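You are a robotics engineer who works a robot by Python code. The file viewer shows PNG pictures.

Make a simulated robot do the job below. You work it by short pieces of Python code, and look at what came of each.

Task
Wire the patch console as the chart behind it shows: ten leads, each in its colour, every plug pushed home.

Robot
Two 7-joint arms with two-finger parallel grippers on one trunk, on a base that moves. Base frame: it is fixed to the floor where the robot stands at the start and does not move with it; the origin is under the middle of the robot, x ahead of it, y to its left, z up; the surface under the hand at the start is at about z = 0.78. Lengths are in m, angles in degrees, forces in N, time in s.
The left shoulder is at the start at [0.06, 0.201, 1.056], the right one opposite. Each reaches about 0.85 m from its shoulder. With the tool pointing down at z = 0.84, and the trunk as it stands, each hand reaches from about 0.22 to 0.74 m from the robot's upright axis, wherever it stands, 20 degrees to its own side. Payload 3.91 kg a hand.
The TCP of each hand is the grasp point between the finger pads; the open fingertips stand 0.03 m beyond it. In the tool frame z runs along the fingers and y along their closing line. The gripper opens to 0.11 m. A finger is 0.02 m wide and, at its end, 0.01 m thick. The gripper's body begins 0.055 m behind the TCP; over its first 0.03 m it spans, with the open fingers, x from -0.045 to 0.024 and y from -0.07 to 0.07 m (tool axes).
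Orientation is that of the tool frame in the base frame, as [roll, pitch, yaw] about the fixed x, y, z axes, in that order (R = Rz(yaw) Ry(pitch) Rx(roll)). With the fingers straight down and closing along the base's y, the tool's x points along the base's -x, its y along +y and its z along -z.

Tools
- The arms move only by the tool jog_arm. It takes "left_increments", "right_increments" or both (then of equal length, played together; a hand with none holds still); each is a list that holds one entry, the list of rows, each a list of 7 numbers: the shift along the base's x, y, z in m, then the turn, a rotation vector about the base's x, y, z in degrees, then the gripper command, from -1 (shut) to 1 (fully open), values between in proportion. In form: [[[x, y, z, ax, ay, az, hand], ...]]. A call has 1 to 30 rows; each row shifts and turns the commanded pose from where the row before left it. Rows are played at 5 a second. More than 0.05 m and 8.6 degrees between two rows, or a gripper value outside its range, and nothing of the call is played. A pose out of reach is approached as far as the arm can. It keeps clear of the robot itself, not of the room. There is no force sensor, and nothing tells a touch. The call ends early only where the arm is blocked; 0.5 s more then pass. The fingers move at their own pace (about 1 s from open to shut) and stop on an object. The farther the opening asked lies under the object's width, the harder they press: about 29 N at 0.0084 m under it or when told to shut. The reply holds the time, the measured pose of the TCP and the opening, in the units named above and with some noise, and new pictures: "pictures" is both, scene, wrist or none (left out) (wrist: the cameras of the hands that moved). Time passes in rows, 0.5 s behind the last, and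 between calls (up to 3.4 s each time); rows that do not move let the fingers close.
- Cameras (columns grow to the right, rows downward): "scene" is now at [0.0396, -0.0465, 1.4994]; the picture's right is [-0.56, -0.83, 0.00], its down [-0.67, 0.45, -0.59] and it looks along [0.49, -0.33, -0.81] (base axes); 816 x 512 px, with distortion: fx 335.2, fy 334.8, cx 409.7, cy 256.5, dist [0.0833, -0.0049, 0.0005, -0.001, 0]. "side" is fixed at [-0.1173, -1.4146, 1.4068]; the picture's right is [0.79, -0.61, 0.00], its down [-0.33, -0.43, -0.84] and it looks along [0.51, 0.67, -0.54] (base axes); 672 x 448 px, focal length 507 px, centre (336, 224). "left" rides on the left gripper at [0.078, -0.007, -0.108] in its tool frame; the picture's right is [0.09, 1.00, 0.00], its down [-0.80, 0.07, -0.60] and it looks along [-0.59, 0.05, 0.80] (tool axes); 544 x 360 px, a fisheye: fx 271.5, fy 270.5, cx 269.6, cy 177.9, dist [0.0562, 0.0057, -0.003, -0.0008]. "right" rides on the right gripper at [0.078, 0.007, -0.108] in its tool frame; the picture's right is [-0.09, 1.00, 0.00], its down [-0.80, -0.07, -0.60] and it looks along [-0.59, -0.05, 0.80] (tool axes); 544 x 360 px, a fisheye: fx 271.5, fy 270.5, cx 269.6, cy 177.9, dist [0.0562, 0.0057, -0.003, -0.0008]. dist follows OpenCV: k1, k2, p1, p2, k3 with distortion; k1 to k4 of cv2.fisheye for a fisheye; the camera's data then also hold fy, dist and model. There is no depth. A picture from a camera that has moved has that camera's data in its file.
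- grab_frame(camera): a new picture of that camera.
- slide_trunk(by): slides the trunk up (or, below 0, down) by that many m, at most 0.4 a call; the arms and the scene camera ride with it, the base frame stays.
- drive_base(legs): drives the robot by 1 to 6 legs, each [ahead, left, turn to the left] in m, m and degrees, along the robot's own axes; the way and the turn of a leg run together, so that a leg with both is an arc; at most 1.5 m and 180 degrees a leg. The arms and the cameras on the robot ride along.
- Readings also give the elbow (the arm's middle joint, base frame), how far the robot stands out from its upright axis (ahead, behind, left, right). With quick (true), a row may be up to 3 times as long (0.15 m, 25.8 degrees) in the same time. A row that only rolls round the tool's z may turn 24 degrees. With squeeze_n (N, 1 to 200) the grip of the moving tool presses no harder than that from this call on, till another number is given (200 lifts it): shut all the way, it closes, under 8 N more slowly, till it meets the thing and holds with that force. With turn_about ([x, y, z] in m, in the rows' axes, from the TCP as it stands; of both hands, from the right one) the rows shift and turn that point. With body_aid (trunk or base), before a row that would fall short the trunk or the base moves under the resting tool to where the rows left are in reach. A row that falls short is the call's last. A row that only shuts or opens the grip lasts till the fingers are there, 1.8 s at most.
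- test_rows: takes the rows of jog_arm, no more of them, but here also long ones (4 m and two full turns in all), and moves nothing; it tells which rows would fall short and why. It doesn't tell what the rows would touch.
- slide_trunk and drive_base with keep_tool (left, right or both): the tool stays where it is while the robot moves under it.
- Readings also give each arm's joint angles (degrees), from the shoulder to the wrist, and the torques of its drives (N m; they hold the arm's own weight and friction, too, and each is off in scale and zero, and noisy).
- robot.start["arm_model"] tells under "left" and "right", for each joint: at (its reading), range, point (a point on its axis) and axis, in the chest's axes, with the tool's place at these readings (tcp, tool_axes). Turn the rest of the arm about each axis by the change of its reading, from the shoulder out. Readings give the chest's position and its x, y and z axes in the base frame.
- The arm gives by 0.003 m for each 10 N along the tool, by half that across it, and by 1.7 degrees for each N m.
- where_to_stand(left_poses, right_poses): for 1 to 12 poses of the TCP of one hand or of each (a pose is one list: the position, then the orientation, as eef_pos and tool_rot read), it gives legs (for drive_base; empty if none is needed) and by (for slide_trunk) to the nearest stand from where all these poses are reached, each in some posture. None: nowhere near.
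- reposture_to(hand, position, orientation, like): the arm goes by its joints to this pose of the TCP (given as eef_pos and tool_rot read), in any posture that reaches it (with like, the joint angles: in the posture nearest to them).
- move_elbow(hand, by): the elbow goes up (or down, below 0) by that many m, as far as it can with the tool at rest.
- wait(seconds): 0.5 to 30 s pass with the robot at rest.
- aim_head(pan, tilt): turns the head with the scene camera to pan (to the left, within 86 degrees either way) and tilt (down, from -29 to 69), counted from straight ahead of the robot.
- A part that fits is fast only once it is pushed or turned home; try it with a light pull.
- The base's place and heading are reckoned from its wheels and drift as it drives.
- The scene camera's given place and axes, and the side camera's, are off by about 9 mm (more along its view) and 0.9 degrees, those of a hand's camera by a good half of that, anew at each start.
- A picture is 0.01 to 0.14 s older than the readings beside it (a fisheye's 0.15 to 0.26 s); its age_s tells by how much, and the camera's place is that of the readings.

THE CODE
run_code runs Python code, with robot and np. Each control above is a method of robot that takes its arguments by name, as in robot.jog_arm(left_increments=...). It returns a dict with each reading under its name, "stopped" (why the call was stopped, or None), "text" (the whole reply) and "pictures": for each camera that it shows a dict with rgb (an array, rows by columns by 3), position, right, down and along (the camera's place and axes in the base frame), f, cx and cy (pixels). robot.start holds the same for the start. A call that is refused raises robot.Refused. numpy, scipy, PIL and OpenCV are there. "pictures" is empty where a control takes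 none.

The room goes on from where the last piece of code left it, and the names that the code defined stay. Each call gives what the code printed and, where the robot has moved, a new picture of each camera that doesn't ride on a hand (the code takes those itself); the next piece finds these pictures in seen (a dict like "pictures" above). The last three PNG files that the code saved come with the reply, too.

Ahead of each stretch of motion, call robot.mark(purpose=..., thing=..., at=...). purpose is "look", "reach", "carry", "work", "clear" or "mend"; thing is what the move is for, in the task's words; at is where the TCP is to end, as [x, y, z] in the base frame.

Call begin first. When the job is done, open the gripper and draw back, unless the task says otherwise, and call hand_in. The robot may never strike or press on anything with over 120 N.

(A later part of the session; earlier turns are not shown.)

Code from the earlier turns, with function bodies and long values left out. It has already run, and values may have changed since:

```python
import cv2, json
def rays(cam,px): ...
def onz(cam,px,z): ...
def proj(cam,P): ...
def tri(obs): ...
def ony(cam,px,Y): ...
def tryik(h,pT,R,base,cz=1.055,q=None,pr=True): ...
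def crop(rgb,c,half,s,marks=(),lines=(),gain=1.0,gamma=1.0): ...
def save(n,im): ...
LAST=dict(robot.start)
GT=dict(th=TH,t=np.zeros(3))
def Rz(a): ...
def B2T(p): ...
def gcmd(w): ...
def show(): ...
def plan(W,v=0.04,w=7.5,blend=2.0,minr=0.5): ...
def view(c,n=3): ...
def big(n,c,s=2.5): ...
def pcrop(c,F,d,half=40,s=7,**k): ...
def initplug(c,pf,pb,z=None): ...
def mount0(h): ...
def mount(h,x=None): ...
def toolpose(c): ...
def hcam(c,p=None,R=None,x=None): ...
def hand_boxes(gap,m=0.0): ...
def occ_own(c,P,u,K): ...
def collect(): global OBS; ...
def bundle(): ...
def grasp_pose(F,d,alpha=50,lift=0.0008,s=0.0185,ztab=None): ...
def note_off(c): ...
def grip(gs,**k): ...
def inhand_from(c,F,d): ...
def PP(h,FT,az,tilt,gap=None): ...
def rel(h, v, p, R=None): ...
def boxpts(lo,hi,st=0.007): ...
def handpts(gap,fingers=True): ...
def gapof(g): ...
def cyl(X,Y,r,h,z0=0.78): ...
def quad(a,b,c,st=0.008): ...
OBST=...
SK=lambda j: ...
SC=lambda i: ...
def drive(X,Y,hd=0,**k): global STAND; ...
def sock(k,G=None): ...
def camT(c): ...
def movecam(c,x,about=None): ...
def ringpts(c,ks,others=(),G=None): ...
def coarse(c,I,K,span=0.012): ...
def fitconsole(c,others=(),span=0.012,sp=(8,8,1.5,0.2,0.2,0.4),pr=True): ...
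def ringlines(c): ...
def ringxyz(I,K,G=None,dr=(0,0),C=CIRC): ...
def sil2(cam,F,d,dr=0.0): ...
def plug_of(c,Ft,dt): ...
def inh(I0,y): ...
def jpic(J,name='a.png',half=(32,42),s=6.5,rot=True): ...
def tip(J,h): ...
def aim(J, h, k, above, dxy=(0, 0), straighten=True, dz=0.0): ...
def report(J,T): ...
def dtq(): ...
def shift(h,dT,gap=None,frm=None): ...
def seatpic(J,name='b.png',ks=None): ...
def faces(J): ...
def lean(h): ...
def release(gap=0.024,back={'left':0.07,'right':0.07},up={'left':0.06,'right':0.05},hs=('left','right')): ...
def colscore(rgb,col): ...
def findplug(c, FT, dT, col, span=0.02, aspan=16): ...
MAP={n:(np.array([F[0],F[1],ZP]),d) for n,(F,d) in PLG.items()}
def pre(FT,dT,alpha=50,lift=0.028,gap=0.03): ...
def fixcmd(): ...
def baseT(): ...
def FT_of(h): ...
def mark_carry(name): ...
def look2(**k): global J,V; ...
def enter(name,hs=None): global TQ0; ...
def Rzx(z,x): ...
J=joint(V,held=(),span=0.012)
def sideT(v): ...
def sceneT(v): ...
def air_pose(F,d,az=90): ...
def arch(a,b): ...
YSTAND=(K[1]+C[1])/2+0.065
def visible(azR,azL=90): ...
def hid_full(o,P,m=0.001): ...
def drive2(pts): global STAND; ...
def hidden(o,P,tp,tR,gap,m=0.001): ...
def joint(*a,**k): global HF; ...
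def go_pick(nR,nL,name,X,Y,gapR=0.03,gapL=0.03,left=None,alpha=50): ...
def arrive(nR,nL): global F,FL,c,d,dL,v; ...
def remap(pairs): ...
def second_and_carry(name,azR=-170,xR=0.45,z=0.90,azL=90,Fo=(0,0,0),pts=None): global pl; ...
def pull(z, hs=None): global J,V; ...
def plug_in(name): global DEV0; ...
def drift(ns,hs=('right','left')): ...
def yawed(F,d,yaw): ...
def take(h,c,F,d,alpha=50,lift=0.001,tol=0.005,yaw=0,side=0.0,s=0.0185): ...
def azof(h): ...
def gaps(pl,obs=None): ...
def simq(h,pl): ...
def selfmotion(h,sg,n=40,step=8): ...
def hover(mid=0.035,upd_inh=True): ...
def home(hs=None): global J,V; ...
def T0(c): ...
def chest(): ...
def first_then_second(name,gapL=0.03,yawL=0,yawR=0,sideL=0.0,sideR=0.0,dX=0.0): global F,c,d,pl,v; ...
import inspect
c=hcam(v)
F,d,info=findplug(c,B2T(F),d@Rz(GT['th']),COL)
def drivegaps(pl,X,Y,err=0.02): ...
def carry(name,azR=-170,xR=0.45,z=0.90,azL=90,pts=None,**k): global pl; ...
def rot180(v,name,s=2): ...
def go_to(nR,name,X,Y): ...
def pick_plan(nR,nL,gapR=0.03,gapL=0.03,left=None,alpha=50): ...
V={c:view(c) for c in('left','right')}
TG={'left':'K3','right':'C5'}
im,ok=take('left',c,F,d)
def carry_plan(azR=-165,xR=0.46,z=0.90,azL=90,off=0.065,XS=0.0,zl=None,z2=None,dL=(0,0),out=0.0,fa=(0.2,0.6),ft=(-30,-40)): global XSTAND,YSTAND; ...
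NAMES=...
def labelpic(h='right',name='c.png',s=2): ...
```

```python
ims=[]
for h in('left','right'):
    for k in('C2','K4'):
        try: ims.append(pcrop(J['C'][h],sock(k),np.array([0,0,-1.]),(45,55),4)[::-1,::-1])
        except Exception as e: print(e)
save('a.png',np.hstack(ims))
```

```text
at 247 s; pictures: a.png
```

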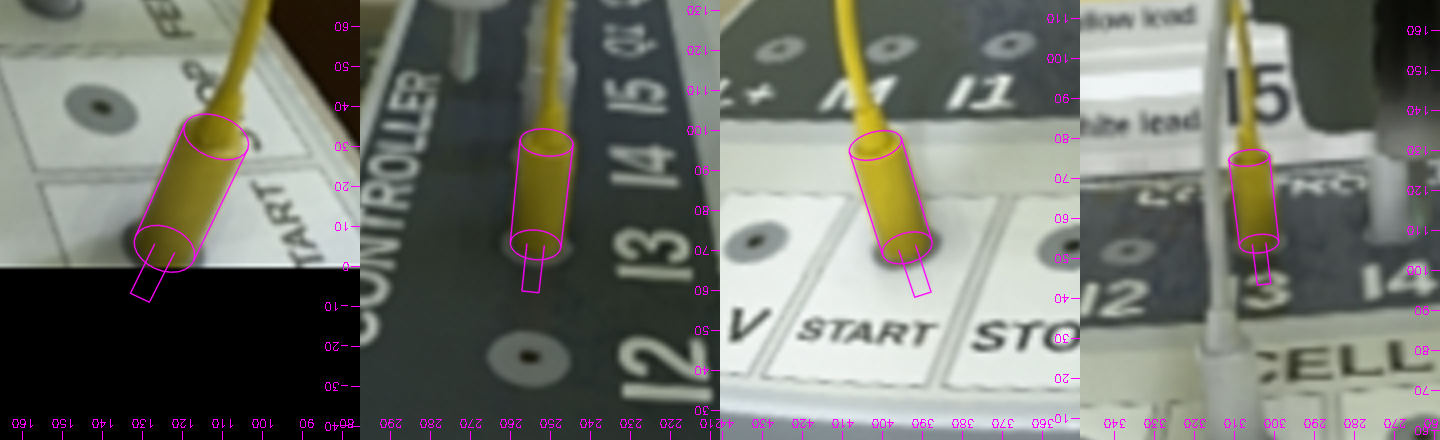

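```python
hover();labelpic('left','b.png');labelpic('right','c.png')
```

```text
{'hands': (0.0582, 7), 'l:a6': (0.0107, 2), 'r:a2': (0.021, 7), 'r:a4': (0.0207, 7), 'r:a5': (0.0247, 7), 'l:console': (0.0208, 7), 'r:console': (0.0229, 7)}
left T [ 0.5812 -0.8062  0.8772] dev mm [0.7 0.1 0.9] deg [ 0.01 -0.1   0.21] gap 0.0107 q [3.0, 59.8, 34.9, 53.3, -11.2, 66.1, -71.3]
right T [ 0.4662 -0.9046  0.8781] dev mm [ 2.1  1.8 -0.6] deg [ 0.2  -0.21  0.03] gap 0.0107 q [-30.2, 23.3, -9.1, 114.4, -72.5, 27.7, 78.7]
t 249.4 base T [-0.0475 -0.8059] 0.55 chest z 0.9147
shared [-1.17  0.53  0.01 -0.41  0.    0.   -0.14  0.03] | rings {'l': '99/99 0.15', 'r': '141/141 0.16'} plugs {'l>l': '14/16 0.34', 'l>r': '38/45 0.36', 'r>l': '39/43 0.40', 'r>r': '24/27 0.36'}
  left pose [-0.41 -0.45 -0.27 -0.15 -0.01  0.2 ] plug [-0.16  0.33 -0.1  -1.26  0.01  0.04] sd [0.15 0.21 0.22 0.57 0.44]
  right pose [ 0.4   0.45 -0.27 -0.12 -0.03 -0.19] plug [ 0.31 -0.02  0.11  1.3   0.2   0.03] sd [0.17 0.28 0.14 0.6  0.36]
left K3 tip-socket mm [-0.41  0.94  3.82] lean deg [ 0.2 -1.2]
right C5 tip-socket mm [-0.71  1.85  3.07] lean deg [-1.1  0.3]
at 249 s; pictures: scene, side, a.png, b.png, c.png
```

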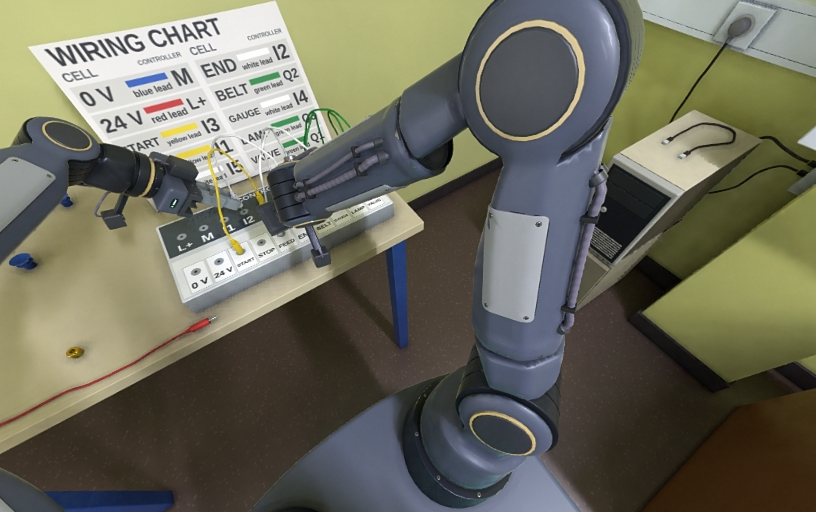

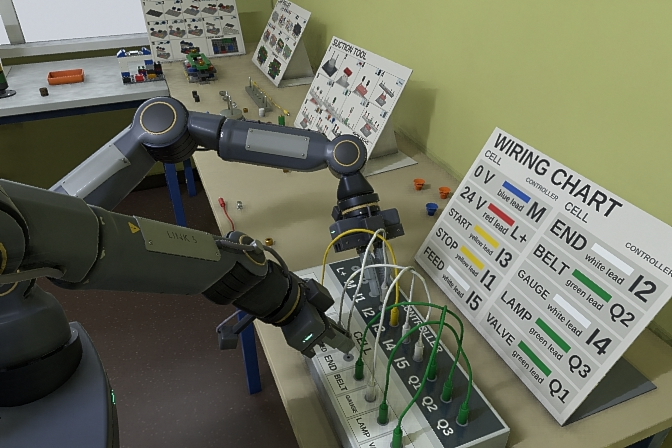

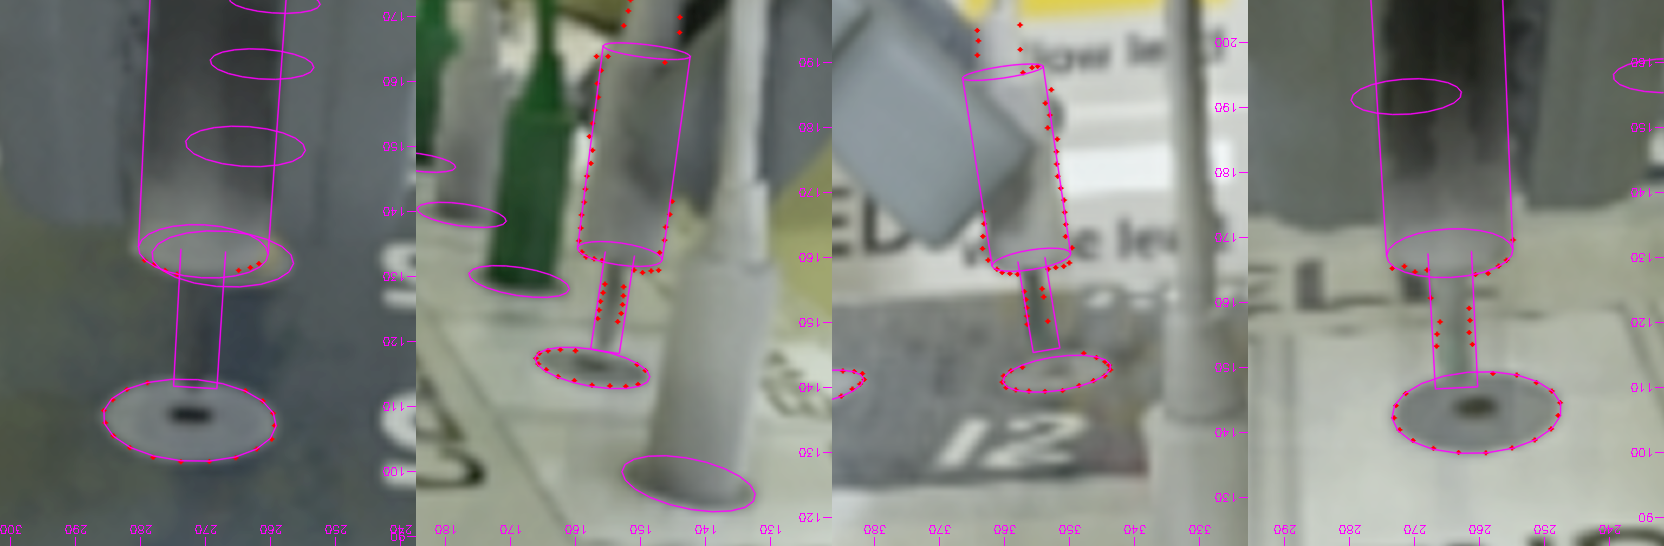

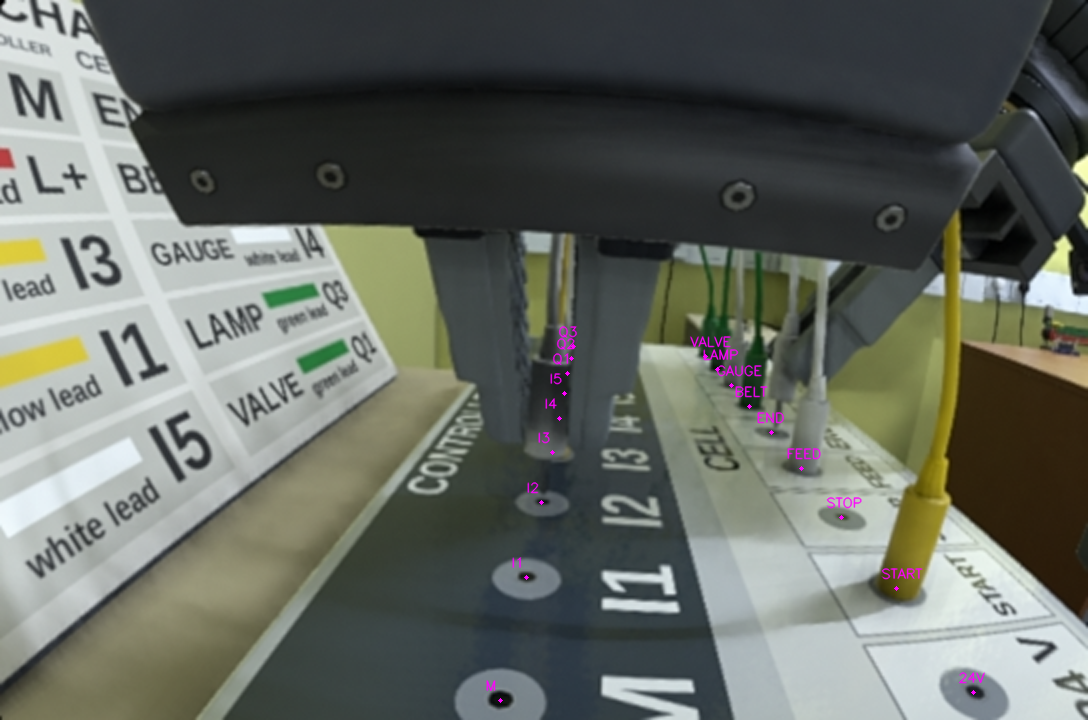

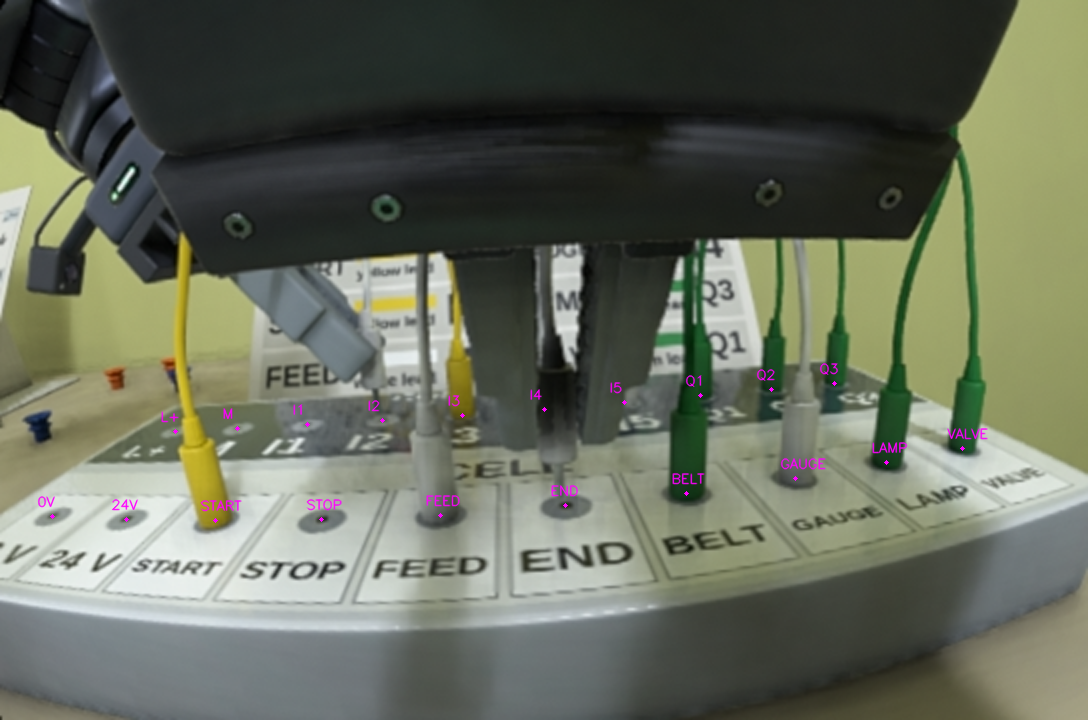

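```python
plug_in('white lead END-I2')
```

```text
left dtq [ 1.24  0.59 -0.64 -0.05 -0.34 -0.33 -0.09]
right dtq [ 0.92  0.48 -1.26  1.07  0.13  0.25 -0.08]
left K3 tip-socket mm [-0.37  0.17 -2.65] lean deg [-0.  -0.2]
right C5 tip-socket mm [ 0.8   0.14 -3.78] lean deg [-0.7  0.6]
entered True
left dtq [ 3.06  7.65 -3.88  2.89 -1.48 -0.18 -0.11]
right dtq [ 0.81  6.24 -1.49  4.27  0.72 -0.23  0.05]
left K3 face-socket mm [-0.19  0.07  0.12]
right C5 face-socket mm [ 0.48  0.16 -0.42]
left dtq [ 0.97 -0.9   0.02  0.68 -0.14 -0.23  0.  ]
right dtq [ 0.17 -1.82 -0.26 -1.57 -0.34  0.13  0.03]
left K3 face-socket mm [-0.05  0.08  0.18]
right C5 face-socket mm [-0.25 -0.17 -0.  ]
at 253 s; pictures: scene, side, a.png, c.png, b.png
```

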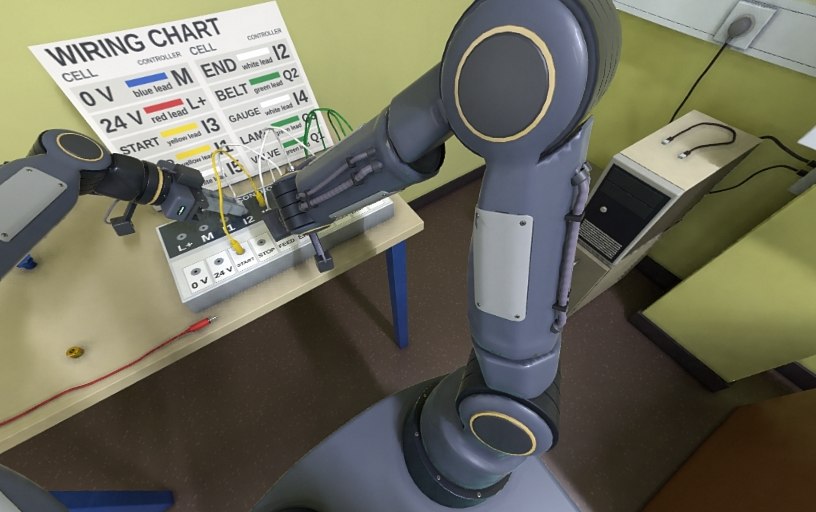

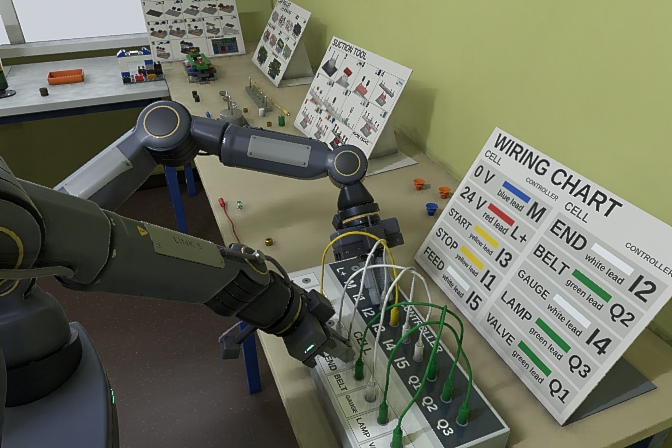

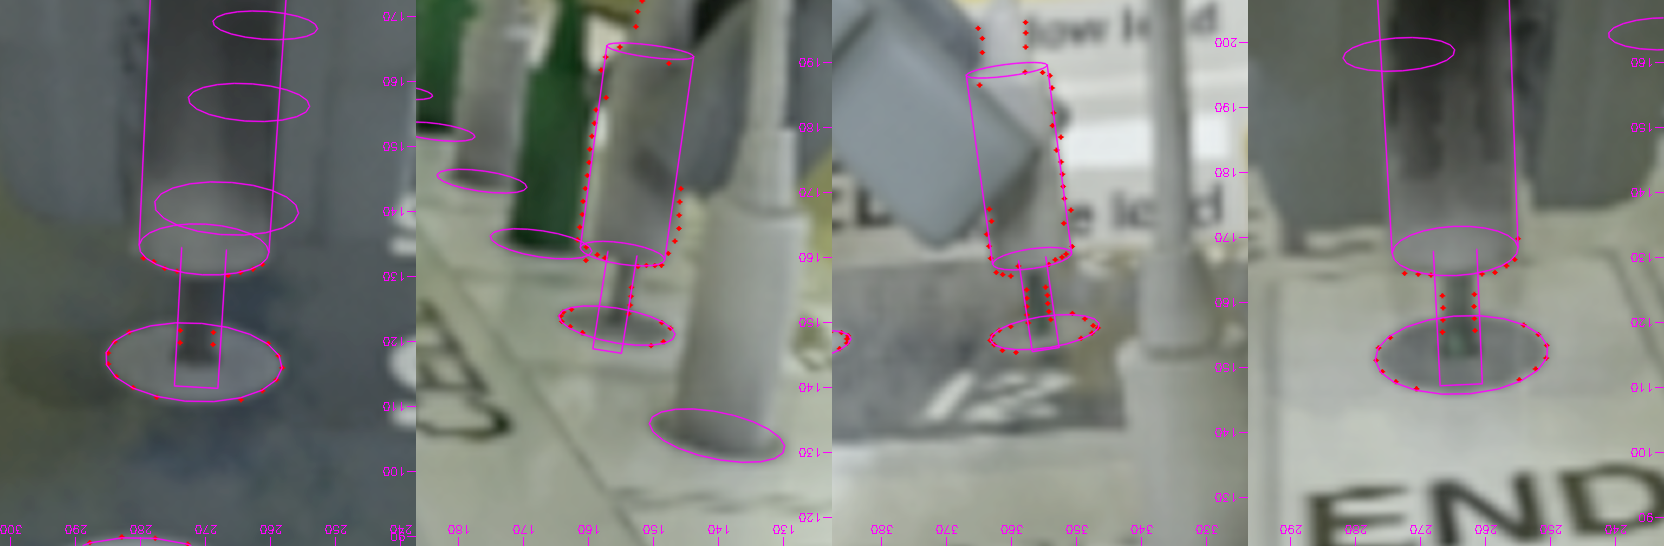

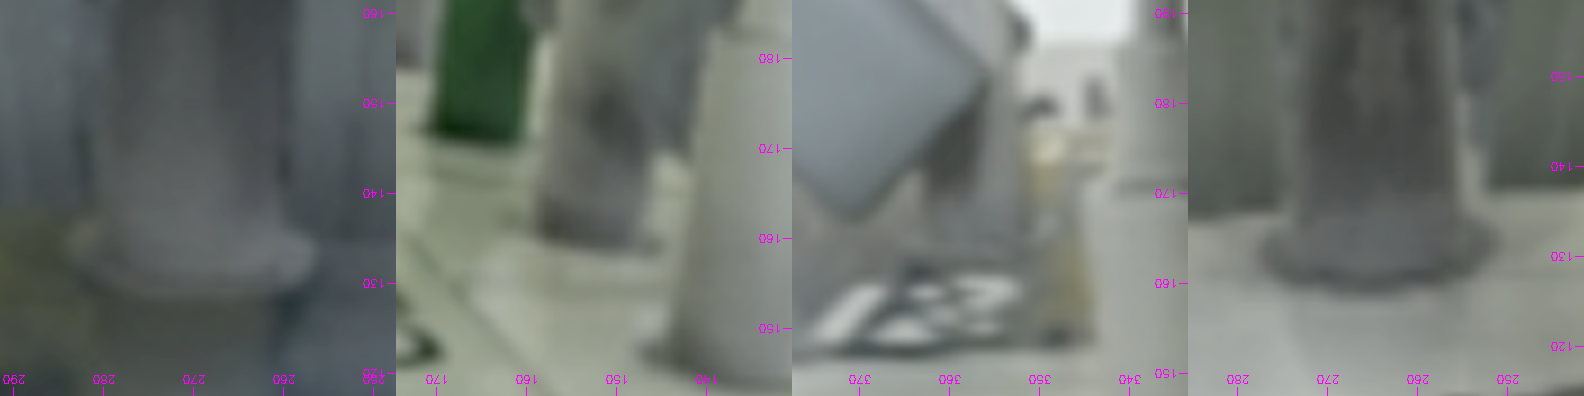

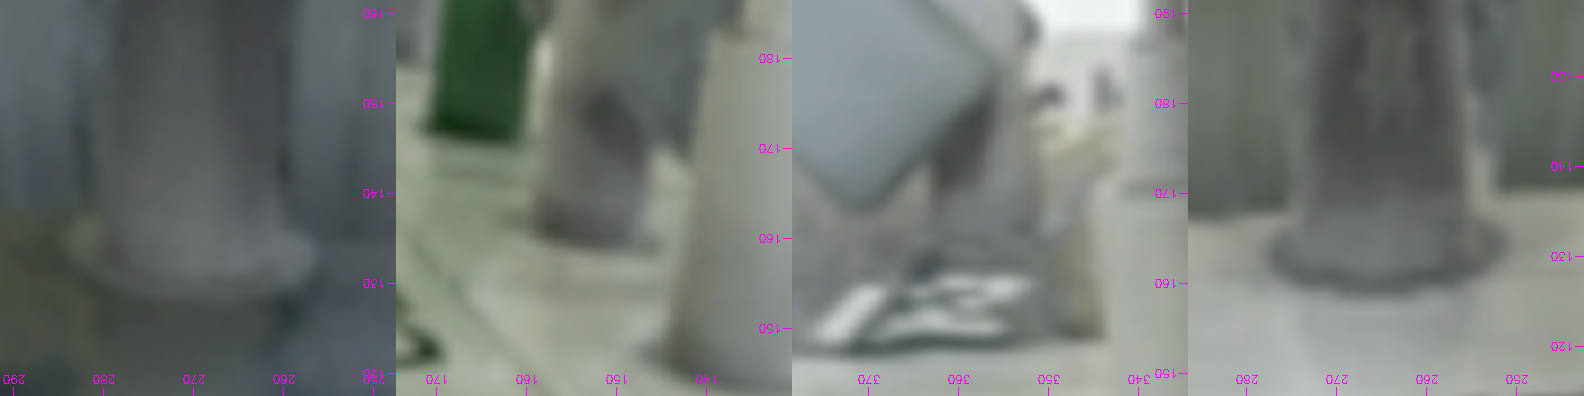

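```python
release(gap=0.022,up={'left':0.10,'right':0.07},back={'left':0.08,'right':0.07});OBST['a7']=arch('K3','C5');show()
COL='yellow'
V={c:view(c) for c in('left','right')};rot180(V['left'],'b.png');rot180(V['right'],'c.png')
print({k:v for k,v in LAST.items() if k not in('pictures','text')})
```

```text
left T [ 0.5796 -0.7271  0.9596] dev mm [ 0.6 -0.8  0.4] deg [0.11 0.13 0.11] gap 0.0217 q [6.8, 52.7, 36.3, 46.3, -8.8, 80.6, -73.4]
right T [ 0.3941 -0.9061  0.932 ] dev mm [-0.5  0.9 -0.6] deg [-0.03  0.29  0.04] gap 0.0214 q [-35.3, 9.0, -4.4, 121.3, -62.0, 38.8, 71.4]
t 255.9 base T [-0.0478 -0.8056] 0.6 chest z 0.915
{'stopped': None, 'time': 255.9, 'left_eef_pos': [0.339, -0.8651, 0.9596], 'left_tool_rot': [179.6, 40.4, 73.8], 'left_finger_gap': 0.0217, 'left_joint angles': [6.8, 52.7, 36.3, 46.3, -8.8, 80.6, -73.4], 'left_joint torques': [-6.12, -19.45, 4.65, -5.13, 0.52, -0.25, -0.01], 'left_elbow': [0.1158, -0.5599, 1.0968], 'right_eef_pos': [0.1099, -0.9832, 0.932], 'right_tool_rot': [-179.9, 39.4, 163.0], 'right_finger_gap': 0.0214, 'right_joint angles': [-35.3, 9.0, -4.4, 121.3, -62.0, 38.8, 71.4], 'right_joint torques': [-1.54, -5.95, 2.74, -6.69, -0.41, -0.17, -0.03], 'right_elbow': [-0.2658, -1.0648, 1.2375], 'trunk travel left (down, up)': [-0.359, 0.231], 'robot x, y, heading': [-0.2845, -0.76, -16.1], 'stands out': [0.682, 0.287, 0.38, 0.359], 'chest position': [-0.2811, -0.7576, 0.915], 'chest axes': [[0.9599, -0.2805, -0.002], [0.2805, 0.9599, -0.0001], [0.0019, -0.0005, 1.0]], 'head pan, tilt': [-33.9, 53.6], 'arm_model': {'left': {'at': [-38.43, 34.22, -5.33, 82.62, -14.08, 75.07, 38.77], 'range': [[-129.0, 129.0], [-84.0, 118.0], [-147.0, 147.0], [2.0, 152.0], [-164.0, 164.0], [-115.0, 115.0], [-172.0, 172.0]], 'point': [[0.0587, 0.147, -0.151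], [0.0585, 0.2023, 0.0001], [0.103, 0.1978, 0.0911], [0.2069, 0.1874, 0.3034], [0.2822, 0.127, 0.2779], [0.4421, -0.0014, 0.2237], [0.4423, -0.0015, 0.1537]], 'axis': [[-0.0014, 0.3437, 0.9391], [0.6219, 0.7357, -0.2684], [-0.4393, 0.0441, -0.8973], [0.559, 0.7953, -0.2346], [-0.7538, 0.6053, 0.2556], [0.6262, 0.7796, 0.0006], [-0.002, 0.0009, 1.0]], 'slides': [False, False, False, False, False, False, False], 'tcp': [0.4426, -0.0016, 0.0187], 'tool_axes': [[-1.0, 0.0001, -0.002], [0.0001, 1.0, -0.0009], [0.002, -0.0009, -1.0]]}, 'right': {'at': [12.18, -0.11, -3.69, 102.63, -20.18, 72.81, -10.65], 'range': [[-129.0, 129.0], [-84.0, 118.0], [-147.0, 147.0], [2.0, 152.0], [-164.0, 164.0], [-115.0, 115.0], [-172.0, 172.0]], 'point': [[0.0587, -0.1454, -0.1507], [0.0585, -0.2005, 0.0005], [0.0581, -0.2351, 0.0958], [0.0573, -0.316, 0.3181], [0.1511, -0.3336, 0.2888], [0.3505, -0.3711, 0.2265], [0.3506, -0.3712, 0.1565]], 'axis': [[0.0014, 0.3421, -0.9397], [0.2105, 0.9185, 0.3347], [-0.0033, -0.3417, 0.9398], [0.273, 0.9038, 0.3296], [0.9395, -0.1767, -0.2936], [0.1847, 0.9828, -0.0002], [0.0019, -0.0006, -1.0]], 'slides': [False, False, False, False, False, False, False], 'tcp': [0.3509, -0.3712, 0.0215], 'tool_axes': [[-1.0, 0.0, -0.0019], [0.0, 1.0, -0.0006], [0.0019, -0.0006, -1.0]]}}, "left joints allow a turn about the tool's z of": [110.0, -260.0], "right joints allow a turn about the tool's z of": [100.0, -240.0]}
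at 256 s; pictures: scene, side, b.png, c.png
```

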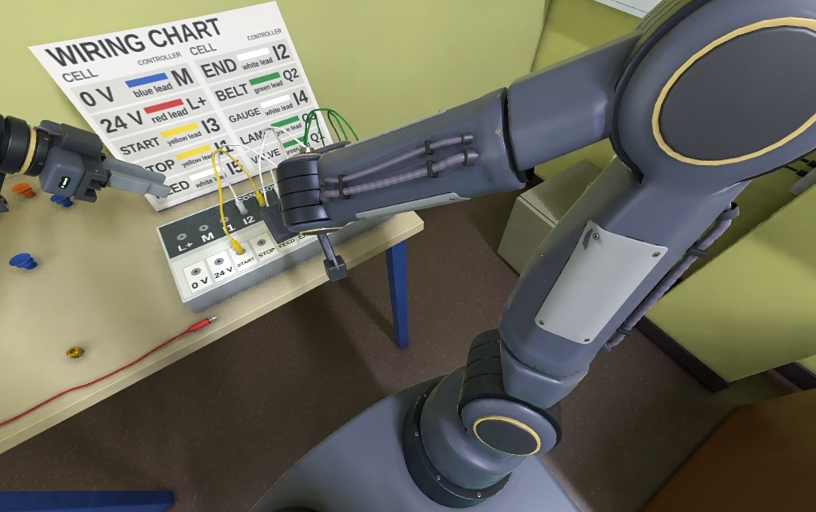

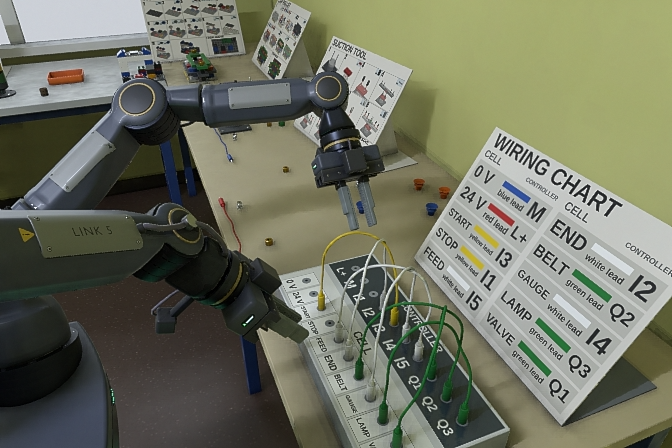

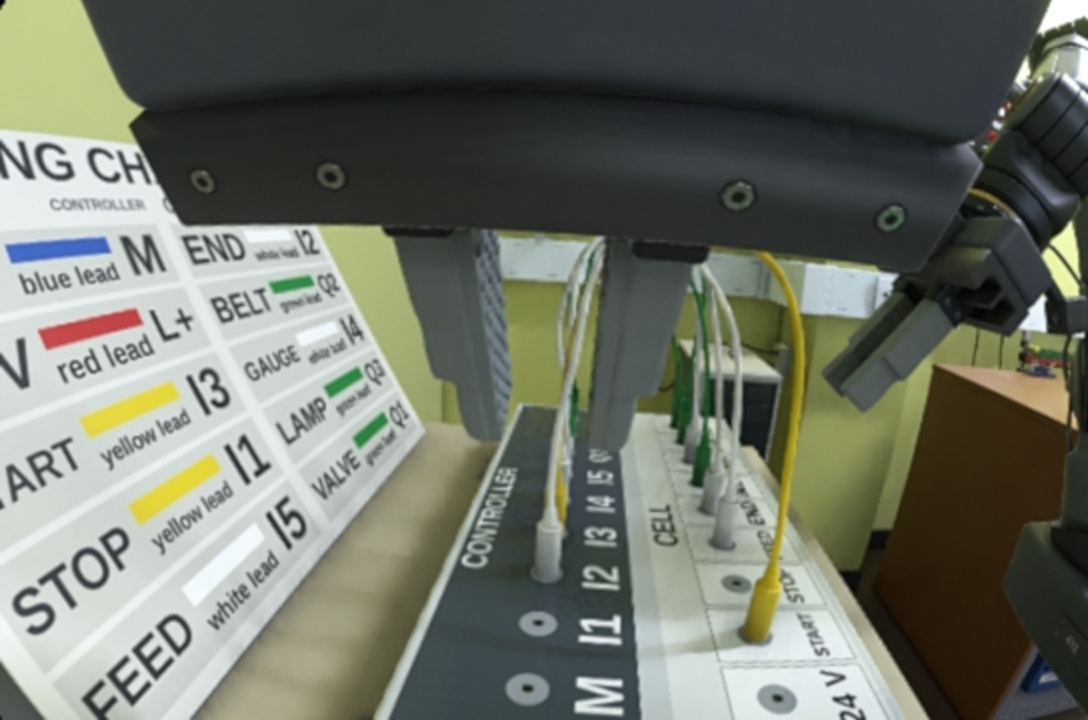

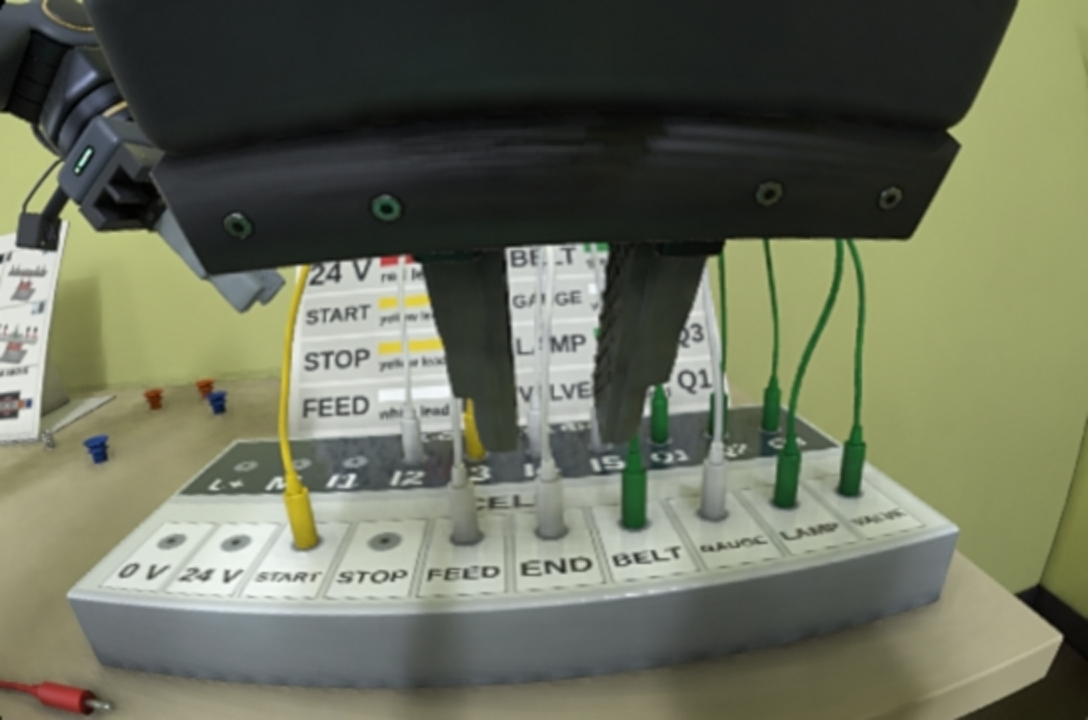

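```python
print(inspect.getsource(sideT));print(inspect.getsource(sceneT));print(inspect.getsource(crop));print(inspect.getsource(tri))
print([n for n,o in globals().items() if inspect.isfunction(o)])
s=view('side');save('a.png',crop(s,(190,200),(110,130),5) if False else cv2.resize(s['rgb'][60:448,0:300],None,fx=3,fy=3,interpolation=cv2.INTER_CUBIC))
```

```text
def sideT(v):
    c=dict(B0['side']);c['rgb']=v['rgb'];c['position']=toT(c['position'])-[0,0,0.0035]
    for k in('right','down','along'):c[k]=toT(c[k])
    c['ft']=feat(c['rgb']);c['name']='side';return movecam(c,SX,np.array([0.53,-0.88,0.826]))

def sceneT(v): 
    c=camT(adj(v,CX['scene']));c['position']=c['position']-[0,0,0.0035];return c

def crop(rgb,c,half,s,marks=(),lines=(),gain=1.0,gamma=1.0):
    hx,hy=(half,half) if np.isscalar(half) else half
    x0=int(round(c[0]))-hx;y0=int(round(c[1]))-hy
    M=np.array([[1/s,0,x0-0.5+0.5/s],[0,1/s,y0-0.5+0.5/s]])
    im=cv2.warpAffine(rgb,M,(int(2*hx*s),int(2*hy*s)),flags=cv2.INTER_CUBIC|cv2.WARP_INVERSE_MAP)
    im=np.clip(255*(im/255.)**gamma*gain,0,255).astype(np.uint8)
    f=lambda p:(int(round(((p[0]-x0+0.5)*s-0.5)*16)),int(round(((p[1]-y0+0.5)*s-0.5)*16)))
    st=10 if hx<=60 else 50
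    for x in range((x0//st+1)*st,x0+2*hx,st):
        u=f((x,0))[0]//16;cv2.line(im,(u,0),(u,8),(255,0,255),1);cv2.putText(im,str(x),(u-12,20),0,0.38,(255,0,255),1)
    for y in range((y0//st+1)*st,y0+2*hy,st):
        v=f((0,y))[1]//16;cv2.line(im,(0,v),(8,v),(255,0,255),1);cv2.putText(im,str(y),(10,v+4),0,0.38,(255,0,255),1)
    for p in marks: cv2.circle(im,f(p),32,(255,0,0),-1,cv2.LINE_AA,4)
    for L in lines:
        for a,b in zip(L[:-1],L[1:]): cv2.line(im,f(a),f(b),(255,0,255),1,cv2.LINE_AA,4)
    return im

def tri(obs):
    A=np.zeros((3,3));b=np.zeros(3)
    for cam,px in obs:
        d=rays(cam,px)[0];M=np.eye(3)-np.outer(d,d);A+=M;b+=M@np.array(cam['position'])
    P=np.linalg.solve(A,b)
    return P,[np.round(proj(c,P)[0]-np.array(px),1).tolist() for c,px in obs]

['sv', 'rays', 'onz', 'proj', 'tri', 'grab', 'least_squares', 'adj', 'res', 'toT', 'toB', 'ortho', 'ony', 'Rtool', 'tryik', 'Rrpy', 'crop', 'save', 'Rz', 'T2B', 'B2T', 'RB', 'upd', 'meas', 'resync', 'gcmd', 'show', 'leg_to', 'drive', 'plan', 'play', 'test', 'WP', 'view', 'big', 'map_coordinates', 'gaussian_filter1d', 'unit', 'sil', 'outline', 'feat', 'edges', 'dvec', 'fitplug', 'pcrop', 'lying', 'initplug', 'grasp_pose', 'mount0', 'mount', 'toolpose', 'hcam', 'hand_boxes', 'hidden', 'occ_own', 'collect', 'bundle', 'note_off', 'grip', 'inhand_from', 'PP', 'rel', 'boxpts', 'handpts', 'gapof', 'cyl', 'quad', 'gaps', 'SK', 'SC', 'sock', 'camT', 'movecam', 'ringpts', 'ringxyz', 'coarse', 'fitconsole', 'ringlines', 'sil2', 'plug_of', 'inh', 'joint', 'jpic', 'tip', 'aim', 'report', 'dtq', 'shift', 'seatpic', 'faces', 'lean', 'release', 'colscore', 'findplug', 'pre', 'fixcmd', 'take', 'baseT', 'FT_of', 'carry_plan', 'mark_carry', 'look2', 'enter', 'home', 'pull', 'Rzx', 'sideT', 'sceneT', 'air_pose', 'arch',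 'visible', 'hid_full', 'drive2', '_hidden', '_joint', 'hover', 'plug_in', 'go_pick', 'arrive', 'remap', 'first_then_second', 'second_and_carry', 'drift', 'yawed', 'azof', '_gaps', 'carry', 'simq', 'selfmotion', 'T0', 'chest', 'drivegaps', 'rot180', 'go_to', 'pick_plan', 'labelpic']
at 256 s; pictures: a.png
```

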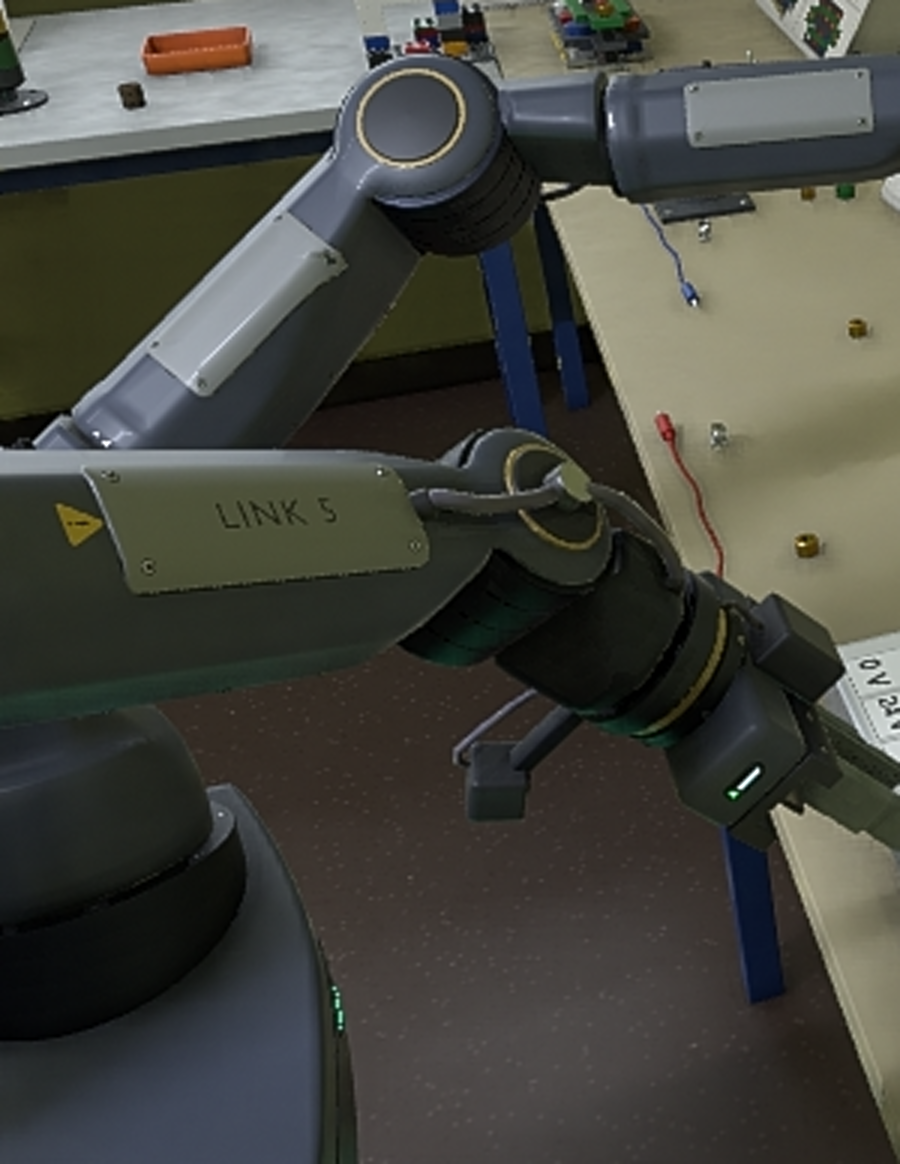

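```python
cs=sideT(s)
for px in((750/3,60+1003/3),(785/3,60+995/3),(182,251),(190,249),(567/3,60+408/3)): print(px,np.round(onz(cs,px,0.0),3))
# base outline at t=225 (base T -0.0573,-0.0148): top edge points from the side picture of then
for px in((168,340),(158,290),(130,281),(150,385)): print('base',px,[np.round(onz(cs,px,z),3).tolist() for z in(0.2,0.28)])
for al in(35,40,43,50):
    for yaw in(0,8,15,22):
        Fg,dg=yawed(*MAP['y2R'],-yaw);p,R,g=pre(Fg,dg,al,0.001,0.032);print(al,yaw,np.round(B2T(p-0.205*R[:,2]),3),end=' ');gaps((None,{'right':[(p,R,g)]}))
```

```text
(250.0, 394.3333333333333) [[ 0.414 -0.24   0.   ]]
(261.6666666666667, 391.6666666666667) [[ 0.453 -0.244  0.   ]]
(182, 251) [[0.308 0.689 0.   ]]
(190, 249) [[0.346 0.691 0.   ]]
(189.0, 196.0) [[0.413 1.213 0.   ]]
base (168, 340) [[[0.198, -0.095, 0.2]], [[0.203, -0.182, 0.28]]]
base (158, 290) [[[0.191, 0.176, 0.2]], [[0.196, 0.071, 0.28]]]
base (130, 281) [[[0.098, 0.269, 0.2]], [[0.11, 0.158, 0.28]]]
base (150, 385) [[[0.129, -0.262, 0.2]], [[0.139, -0.337, 0.28]]]
35 0 [0.718 0.353 0.977] {'hands': (0.7542, 0), 'r:post0': (0.001, 0), 'r:post1': (0.0142, 0), 'r:bar': (0.0238, 0)}
35 8 [0.735 0.353 0.977] {'hands': (0.7573, 0), 'r:post0': (0.0033, 0), 'r:post1': (0.0083, 0), 'r:bar': (0.0209, 0)}
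35 15 [0.751 0.351 0.977] {'hands': (0.7588, 0), 'r:post0': (0.0076, 0), 'r:post1': (0.0031, 0), 'r:bar': (0.0192, 0), 'r:redpart': (0.0384, 0)}
35 22 [0.765 0.348 0.977] {'hands': (0.7559, 0), 'r:post0': (0.0124, 0), 'r:post1': (0.0116, 0), 'r:bar': (0.0185, 0), 'r:redpart': (0.0384, 0)}
40 0 [0.717 0.37  0.965] {'hands': (0.7688, 0), 'r:post0': (0.0024, 0), 'r:post1': (0.005, 0), 'r:bar': (0.0207, 0)}
40 8 [0.737 0.37  0.965] {'hands': (0.7721, 0), 'r:post0': (0.0024, 0), 'r:post1': (0.0012, 0), 'r:bar': (0.0183, 0), 'r:redpart': (0.0362, 0)}
40 15 [0.754 0.368 0.965] {'hands': (0.7737, 0), 'r:post0': (0.0072, 0), 'r:post1': (0.0015, 0), 'r:bar': (0.0172, 0), 'r:redpart': (0.0318, 0)}
40 22 [0.771 0.363 0.965] {'hands': (0.7706, 0), 'r:post0': (0.0127, 0), 'r:post1': (0.0113, 0), 'r:bar': (0.0171, 0), 'r:redpart': (0.0307, 0)}
43 0 [0.716 0.379 0.957] {'hands': (0.7776, 0), 'r:post0': (0.0008, 0), 'r:post1': (0.0015, 0), 'r:bar': (0.0187, 0)}
43 8 [0.737 0.379 0.957] {'hands': (0.7811, 0), 'r:post0': (0.003, 0), 'r:post1': (0.0007, 0), 'r:bar': (0.0166, 0), 'r:redpart': (0.0325, 0)}
43 15 [0.756 0.377 0.957] {'hands': (0.7827, 0), 'r:post0': (0.0068, 0), 'r:post1': (0.0018, 0), 'r:bar': (0.016, 0), 'r:redpart': (0.028, 0)}
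43 22 [0.773 0.372 0.957] {'hands': (0.7796, 0), 'r:post0': (0.0126, 0), 'r:post1': (0.0114, 0), 'r:bar': (0.0164, 0), 'r:redpart': (0.0261, 0)}
50 0 [0.715 0.4   0.938] {'hands': (0.7938, 0), 'r:post0': (0.002, 0), 'r:post1': (0.0012, 0), 'r:bar': (0.0109, 0), 'r:redpart': (0.037, 0)}
50 8 [0.739 0.4   0.938] {'hands': (0.7971, 0), 'r:post0': (0.002, 0), 'r:post1': (0.0009, 0), 'r:bar': (0.0109, 0), 'r:redpart': (0.0251, 0)}
50 15 [0.759 0.397 0.938] {'hands': (0.7986, 0), 'r:post0': (0.0081, 0), 'r:post1': (0.0013, 0), 'r:bar': (0.0109, 0), 'r:redpart': (0.0201, 0)}
50 22 [0.78  0.392 0.938] {'hands': (0.7956, 0), 'r:post0': (0.014, 0), 'r:post1': (0.0113, 0), 'r:bar': (0.0109, 0), 'r:redpart': (0.0152, 0)}
at 256 s; pictures: none, as the robot has not moved
```

```python
for px in((0,112),(60,107),(150,98),(170,96)): print('grey table edge',px,[np.round(onz(cs,px,z),3).tolist() for z in(0.74,0.78,0.82)])
for px in((105,190),(106,215),(100,240),(95,250)): print('chest at t225',px,[np.round(ony(cs,px,y),3).tolist() for y in(-0.015,-0.12,-0.2)])
print('chest now',[np.round(ony(cs,px,y),3).tolist() for px,y in(((113,395),-0.8056),((118,430),-0.8056),((75,322),-0.55))])
Fg,dg=yawed(*MAP['y2R'],-20);pR,RR,g=pre(Fg,dg,50,0.001,0.032)
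pL,RL,g=pre(*MAP['y2L'],15,0.001,0.024)
gaps((None,{'right':[(pR,RR,gcmd(0.032))],'left':[(pL,RL,gcmd(0.024))]}))
B=Rz(GT['th'])
for base in((0.13,0.32,0),(0.15,0.32,0),(0.15,0.30,8),(0.17,0.33,0)):
    print(base);tryik('right',B2T(pR),B.T@RR,base,0.915,q=np.radians([0,55,0,60,-50,88,-40]));tryik('left',B2T(pL),B.T@RL,base,0.915,q=np.radians([0,45,10,70,-30,80,-60]))
```

```text
grey table edge (0, 112) [[[-0.222, 0.746, 0.74]], [[-0.192, 0.617, 0.78]], [[-0.162, 0.488, 0.82]]]
grey table edge (60, 107) [[[-0.017, 0.72, 0.74]], [[0.0, 0.592, 0.78]], [[0.018, 0.465, 0.82]]]
grey table edge (150, 98) [[[0.308, 0.696, 0.74]], [[0.306, 0.57, 0.78]], [[0.304, 0.444, 0.82]]]
grey table edge (170, 96) [[[0.384, 0.691, 0.74]], [[0.378, 0.565, 0.78]], [[0.371, 0.439, 0.82]]]
chest at t225 (105, 190) [[[0.146, -0.015, 0.746]], [[0.188, -0.12, 0.802]], [[0.221, -0.2, 0.844]]]
chest at t225 (106, 215) [[[0.129, -0.015, 0.669]], [[0.173, -0.12, 0.73]], [[0.207, -0.2, 0.778]]]
chest at t225 (100, 240) [[[0.093, -0.015, 0.587]], [[0.14, -0.12, 0.656]], [[0.176, -0.2, 0.708]]]
chest at t225 (95, 250) [[[0.071, -0.015, 0.554]], [[0.12, -0.12, 0.625]], [[0.157, -0.2, 0.68]]]
chest now [[[0.404, -0.806, 0.865]], [[0.394, -0.806, 0.794]], [[0.247, -0.55, 0.765]]]
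{'hands': (0.0563, 0), 'r:post0': (0.0118, 0), 'r:post1': (0.0086, 0), 'r:bar': (0.0109, 0), 'r:redpart': (0.0156, 0), 'l:post3': (0.0177, 0), 'l:chart2': (0.0344, 0)}
(0.13, 0.32, 0)
right [-25.  91. -11.  11. -48. 115. -57.] err 0.0172 elbow [0.49 0.26 0.96] wrist [0.77 0.39 0.94]
left [  2.  45.   6.  73. -42.  71. -66.] err 0.0000 elbow [0.43 0.61 1.14] wrist [0.7  0.54 1.01]
(0.15, 0.32, 0)
right [-25.  83.   1.  29. -55. 114. -47.] err 0.0000 elbow [0.51 0.24 1.  ] wrist [0.77 0.39 0.94]
left [  2.  42.   6.  78. -42.  69. -65.] err 0.0000 elbow [0.43 0.62 1.15] wrist [0.7  0.54 1.01]
(0.15, 0.3, 8)
right [-19.  75.   0.  41. -51. 111. -40.] err 0.0000 elbow [0.53 0.22 1.03] wrist [0.77 0.39 0.94]
left [ -3.  49.   8.  70. -43.  72. -68.] err 0.0000 elbow [0.42 0.61 1.13] wrist [0.7  0.54 1.01]
(0.17, 0.33, 0)
right [-24.  76.   2.  42. -53. 110. -41.] err 0.0000 elbow [0.53 0.23 1.04] wrist [0.77 0.39 0.94]
left [  1.  40.   5.  84. -42.  67. -62.] err 0.0000 elbow [0.44 0.63 1.16] wrist [0.7  0.54 1.01]
at 256 s; pictures: none, as the robot has not moved
```

```python
def onY(c,px,Y):
    d=rays(c,px)[0];p=np.array(c['position']);return p+d*(Y-p[1])/d[1]
for px in((105,190),(106,215),(100,240),(95,250),(0,272),(75,260)): print('chest at t225',px,[np.round(onY(cs,px,y)-[-0.0573,-0.0148,0],3).tolist() for y in(-0.015,-0.12,-0.2,-0.26)])
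print('chest now',[np.round(onY(cs,px,y)-[-0.0478,-0.8056,0],3).tolist() for px,y in(((113,395),-0.8056),((118,430),-0.8056),((75,322),-0.58))])
sc=sceneT(view('scene'));xb,yb,_=baseT()
for px in((253,505),(330,420),(380,392),(440,375),(530,412),(620,505)): print('scene chest',px,[np.round(onz(sc,px,z)[0]-[xb,yb,0],3).tolist() for z in(0.72,0.76,0.8)])
for al,yaw in((50,20),(44,20),(40,20)):
    Fg,dg=yawed(*MAP['y2R'],-yaw);pR,RR,g=pre(Fg,dg,al,0.001,0.032)
    for base,cz in(((0.13,0.30,0),0.915),((0.13,0.30,0),1.0),((0.13,0.30,10),0.915),((0.13,0.30,10),1.0)):
        print(al,base,cz,end=' ');tryik('right',B2T(pR),B.T@RR,base,cz,q=np.radians([0,55,0,60,-50,88,-40]))
```

```text
chest at t225 (105, 190) [[0.189, -0.0, 0.727], [0.2, -0.105, 0.778], [0.208, -0.185, 0.818], [0.215, -0.245, 0.847]]
chest at t225 (106, 215) [[0.173, -0.0, 0.649], [0.186, -0.105, 0.707], [0.195, -0.185, 0.751], [0.202, -0.245, 0.783]]
chest at t225 (100, 240) [[0.139, -0.0, 0.572], [0.154, -0.105, 0.635], [0.165, -0.185, 0.684], [0.174, -0.245, 0.72]]
chest at t225 (95, 250) [[0.118, -0.0, 0.542], [0.135, -0.105, 0.608], [0.147, -0.185, 0.658], [0.157, -0.245, 0.695]]
chest at t225 (0, 272) [[-0.129, -0.0, 0.533], [-0.094, -0.105, 0.6], [-0.067, -0.185, 0.65], [-0.047, -0.245, 0.688]]
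chest at t225 (75, 260) [[0.059, -0.0, 0.522], [0.08, -0.105, 0.589], [0.096, -0.185, 0.64], [0.108, -0.245, 0.679]]
chest now [[0.195, 0.0, 0.78], [0.185, 0.0, 0.701], [0.128, 0.226, 0.751]]
scene chest (253, 505) [[0.169, 0.152, 0.72], [0.161, 0.14, 0.76], [0.153, 0.127, 0.8]]
scene chest (330, 420) [[0.205, 0.014, 0.72], [0.194, 0.011, 0.76], [0.184, 0.007, 0.8]]
scene chest (380, 392) [[0.194, -0.077, 0.72], [0.185, -0.075, 0.76], [0.175, -0.072, 0.8]]
scene chest (440, 375) [[0.158, -0.182, 0.72], [0.15, -0.173, 0.76], [0.143, -0.164, 0.8]]
scene chest (530, 412) [[0.026, -0.273, 0.72], [0.027, -0.258, 0.76], [0.028, -0.243, 0.8]]
scene chest (620, 505) [[-0.127, -0.29, 0.72], [-0.116, -0.274, 0.76], [-0.105, -0.258, 0.8]]
50 (0.13, 0.3, 0) 0.915 right [-26. 100.  -8.   2. -53. 115. -64.] err 0.0584 elbow [0.49 0.25 0.91] wrist [0.77 0.4  0.9 ]
50 (0.13, 0.3, 0) 1.0 right [-23. 109.  -5.   2. -55. 115. -60.] err 0.0709 elbow [0.48 0.25 0.94] wrist [0.75 0.4  0.88]
50 (0.13, 0.3, 10) 0.915 right [-17.  77.  -1.  35. -52. 113. -44.] err 0.0000 elbow [0.52 0.23 1.02] wrist [0.77 0.39 0.94]
50 (0.13, 0.3, 10) 1.0 right [-14.  85.  -1.  34. -52. 107. -40.] err 0.0000 elbow [0.53 0.24 1.06] wrist [0.77 0.39 0.94]
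44 (0.13, 0.3, 0) 0.915 right [-25.  88.  -1.  15. -51. 115. -53.] err 0.0035 elbow [0.49 0.23 0.98] wrist [0.77 0.38 0.95]
44 (0.13, 0.3, 0) 1.0 right [-23.  96.   2.  14. -53. 110. -49.] err 0.0000 elbow [0.5  0.23 1.01] wrist [0.77 0.38 0.95]
44 (0.13, 0.3, 10) 0.915 right [-16.  72.   2.  41. -50. 108. -41.] err 0.0000 elbow [0.52 0.21 1.04] wrist [0.77 0.38 0.95]
44 (0.13, 0.3, 10) 1.0 right [-13.  80.   1.  41. -50. 101. -37.] err 0.0000 elbow [0.53 0.22 1.08] wrist [0.77 0.38 0.95]
40 (0.13, 0.3, 0) 0.915 right [-24.  83.   4.  23. -52. 111. -49.] err 0.0000 elbow [0.5  0.21 1.  ] wrist [0.77 0.36 0.97]
40 (0.13, 0.3, 0) 1.0 right [-21.  90.   4.  24. -51. 105. -45.] err 0.0000 elbow [0.5  0.22 1.04] wrist [0.77 0.36 0.97]
40 (0.13, 0.3, 10) 0.915 right [-15.  69.   3.  45. -48. 104. -40.] err 0.0000 elbow [0.52 0.2  1.06] wrist [0.77 0.36 0.97]
40 (0.13, 0.3, 10) 1.0 right [-12.  77.   3.  45. -49.  97. -36.] err 0.0000 elbow [0.53 0.21 1.1 ] wrist [0.77 0.36 0.97]
at 256 s; pictures: none, as the robot has not moved
```

```python
g=None
drivegaps((None,{}),-0.04,0.20,err=0.03)
```

```text
way {'hands': (0.1642, 0)}
landing {'hands': (0.1642, 0)}
at 256 s; pictures: none, as the robot has not moved
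```

```python
go_to('y2R','yellow lead STOP-I1',-0.04,0.20)
prs=drift([('bR','blue'),('bL','blue'),('y2R','yellow')])
V={c:view(c) for c in('left','right')};rot180(V['left'],'b.png');rot180(V['right'],'c.png');big('a.png',view('scene'),2)
```

```text
left T [0.5907 0.2995 0.9601] dev mm [ 0.9 -0.6 -0.2] deg [ 0.01  0.04 -0.05] gap 0.0217 q [6.7, 52.8, 36.3, 46.2, -8.8, 80.7, -73.4]
right T [0.4057 0.1211 0.93  ] dev mm [ 1.5 -0.6 -1.7] deg [-0.06  0.02  0.01] gap 0.0214 q [-35.3, 9.0, -4.4, 121.2, -62.0, 38.8, 71.4]
t 261.2 base T [-0.0326  0.2295] -0.1 chest z 0.9149
right bR F [ 0.4757 -0.062   0.7859] d [ 0.0052 -1.     -0.0008] r,L 5.66 26.94 [(39, 0.12)]
  score 0.64 off map mm [ 3.5 15. ]
right bL F [0.475  0.3388 0.7859] d [ 0.0047  1.     -0.0004] r,L 5.78 27.54 [(39, 0.09)]
  score 0.65 off map mm [ 3.1 14.3]
left y2R F [0.7281 0.2232 0.7859] d [ 0.0509 -0.9987 -0.0005] r,L 5.56 27.37 [(38, 0.08)]
  score 0.62 off map mm [-0.3 13.6]
at 261 s; pictures: scene, side, b.png, c.png, a.png
```

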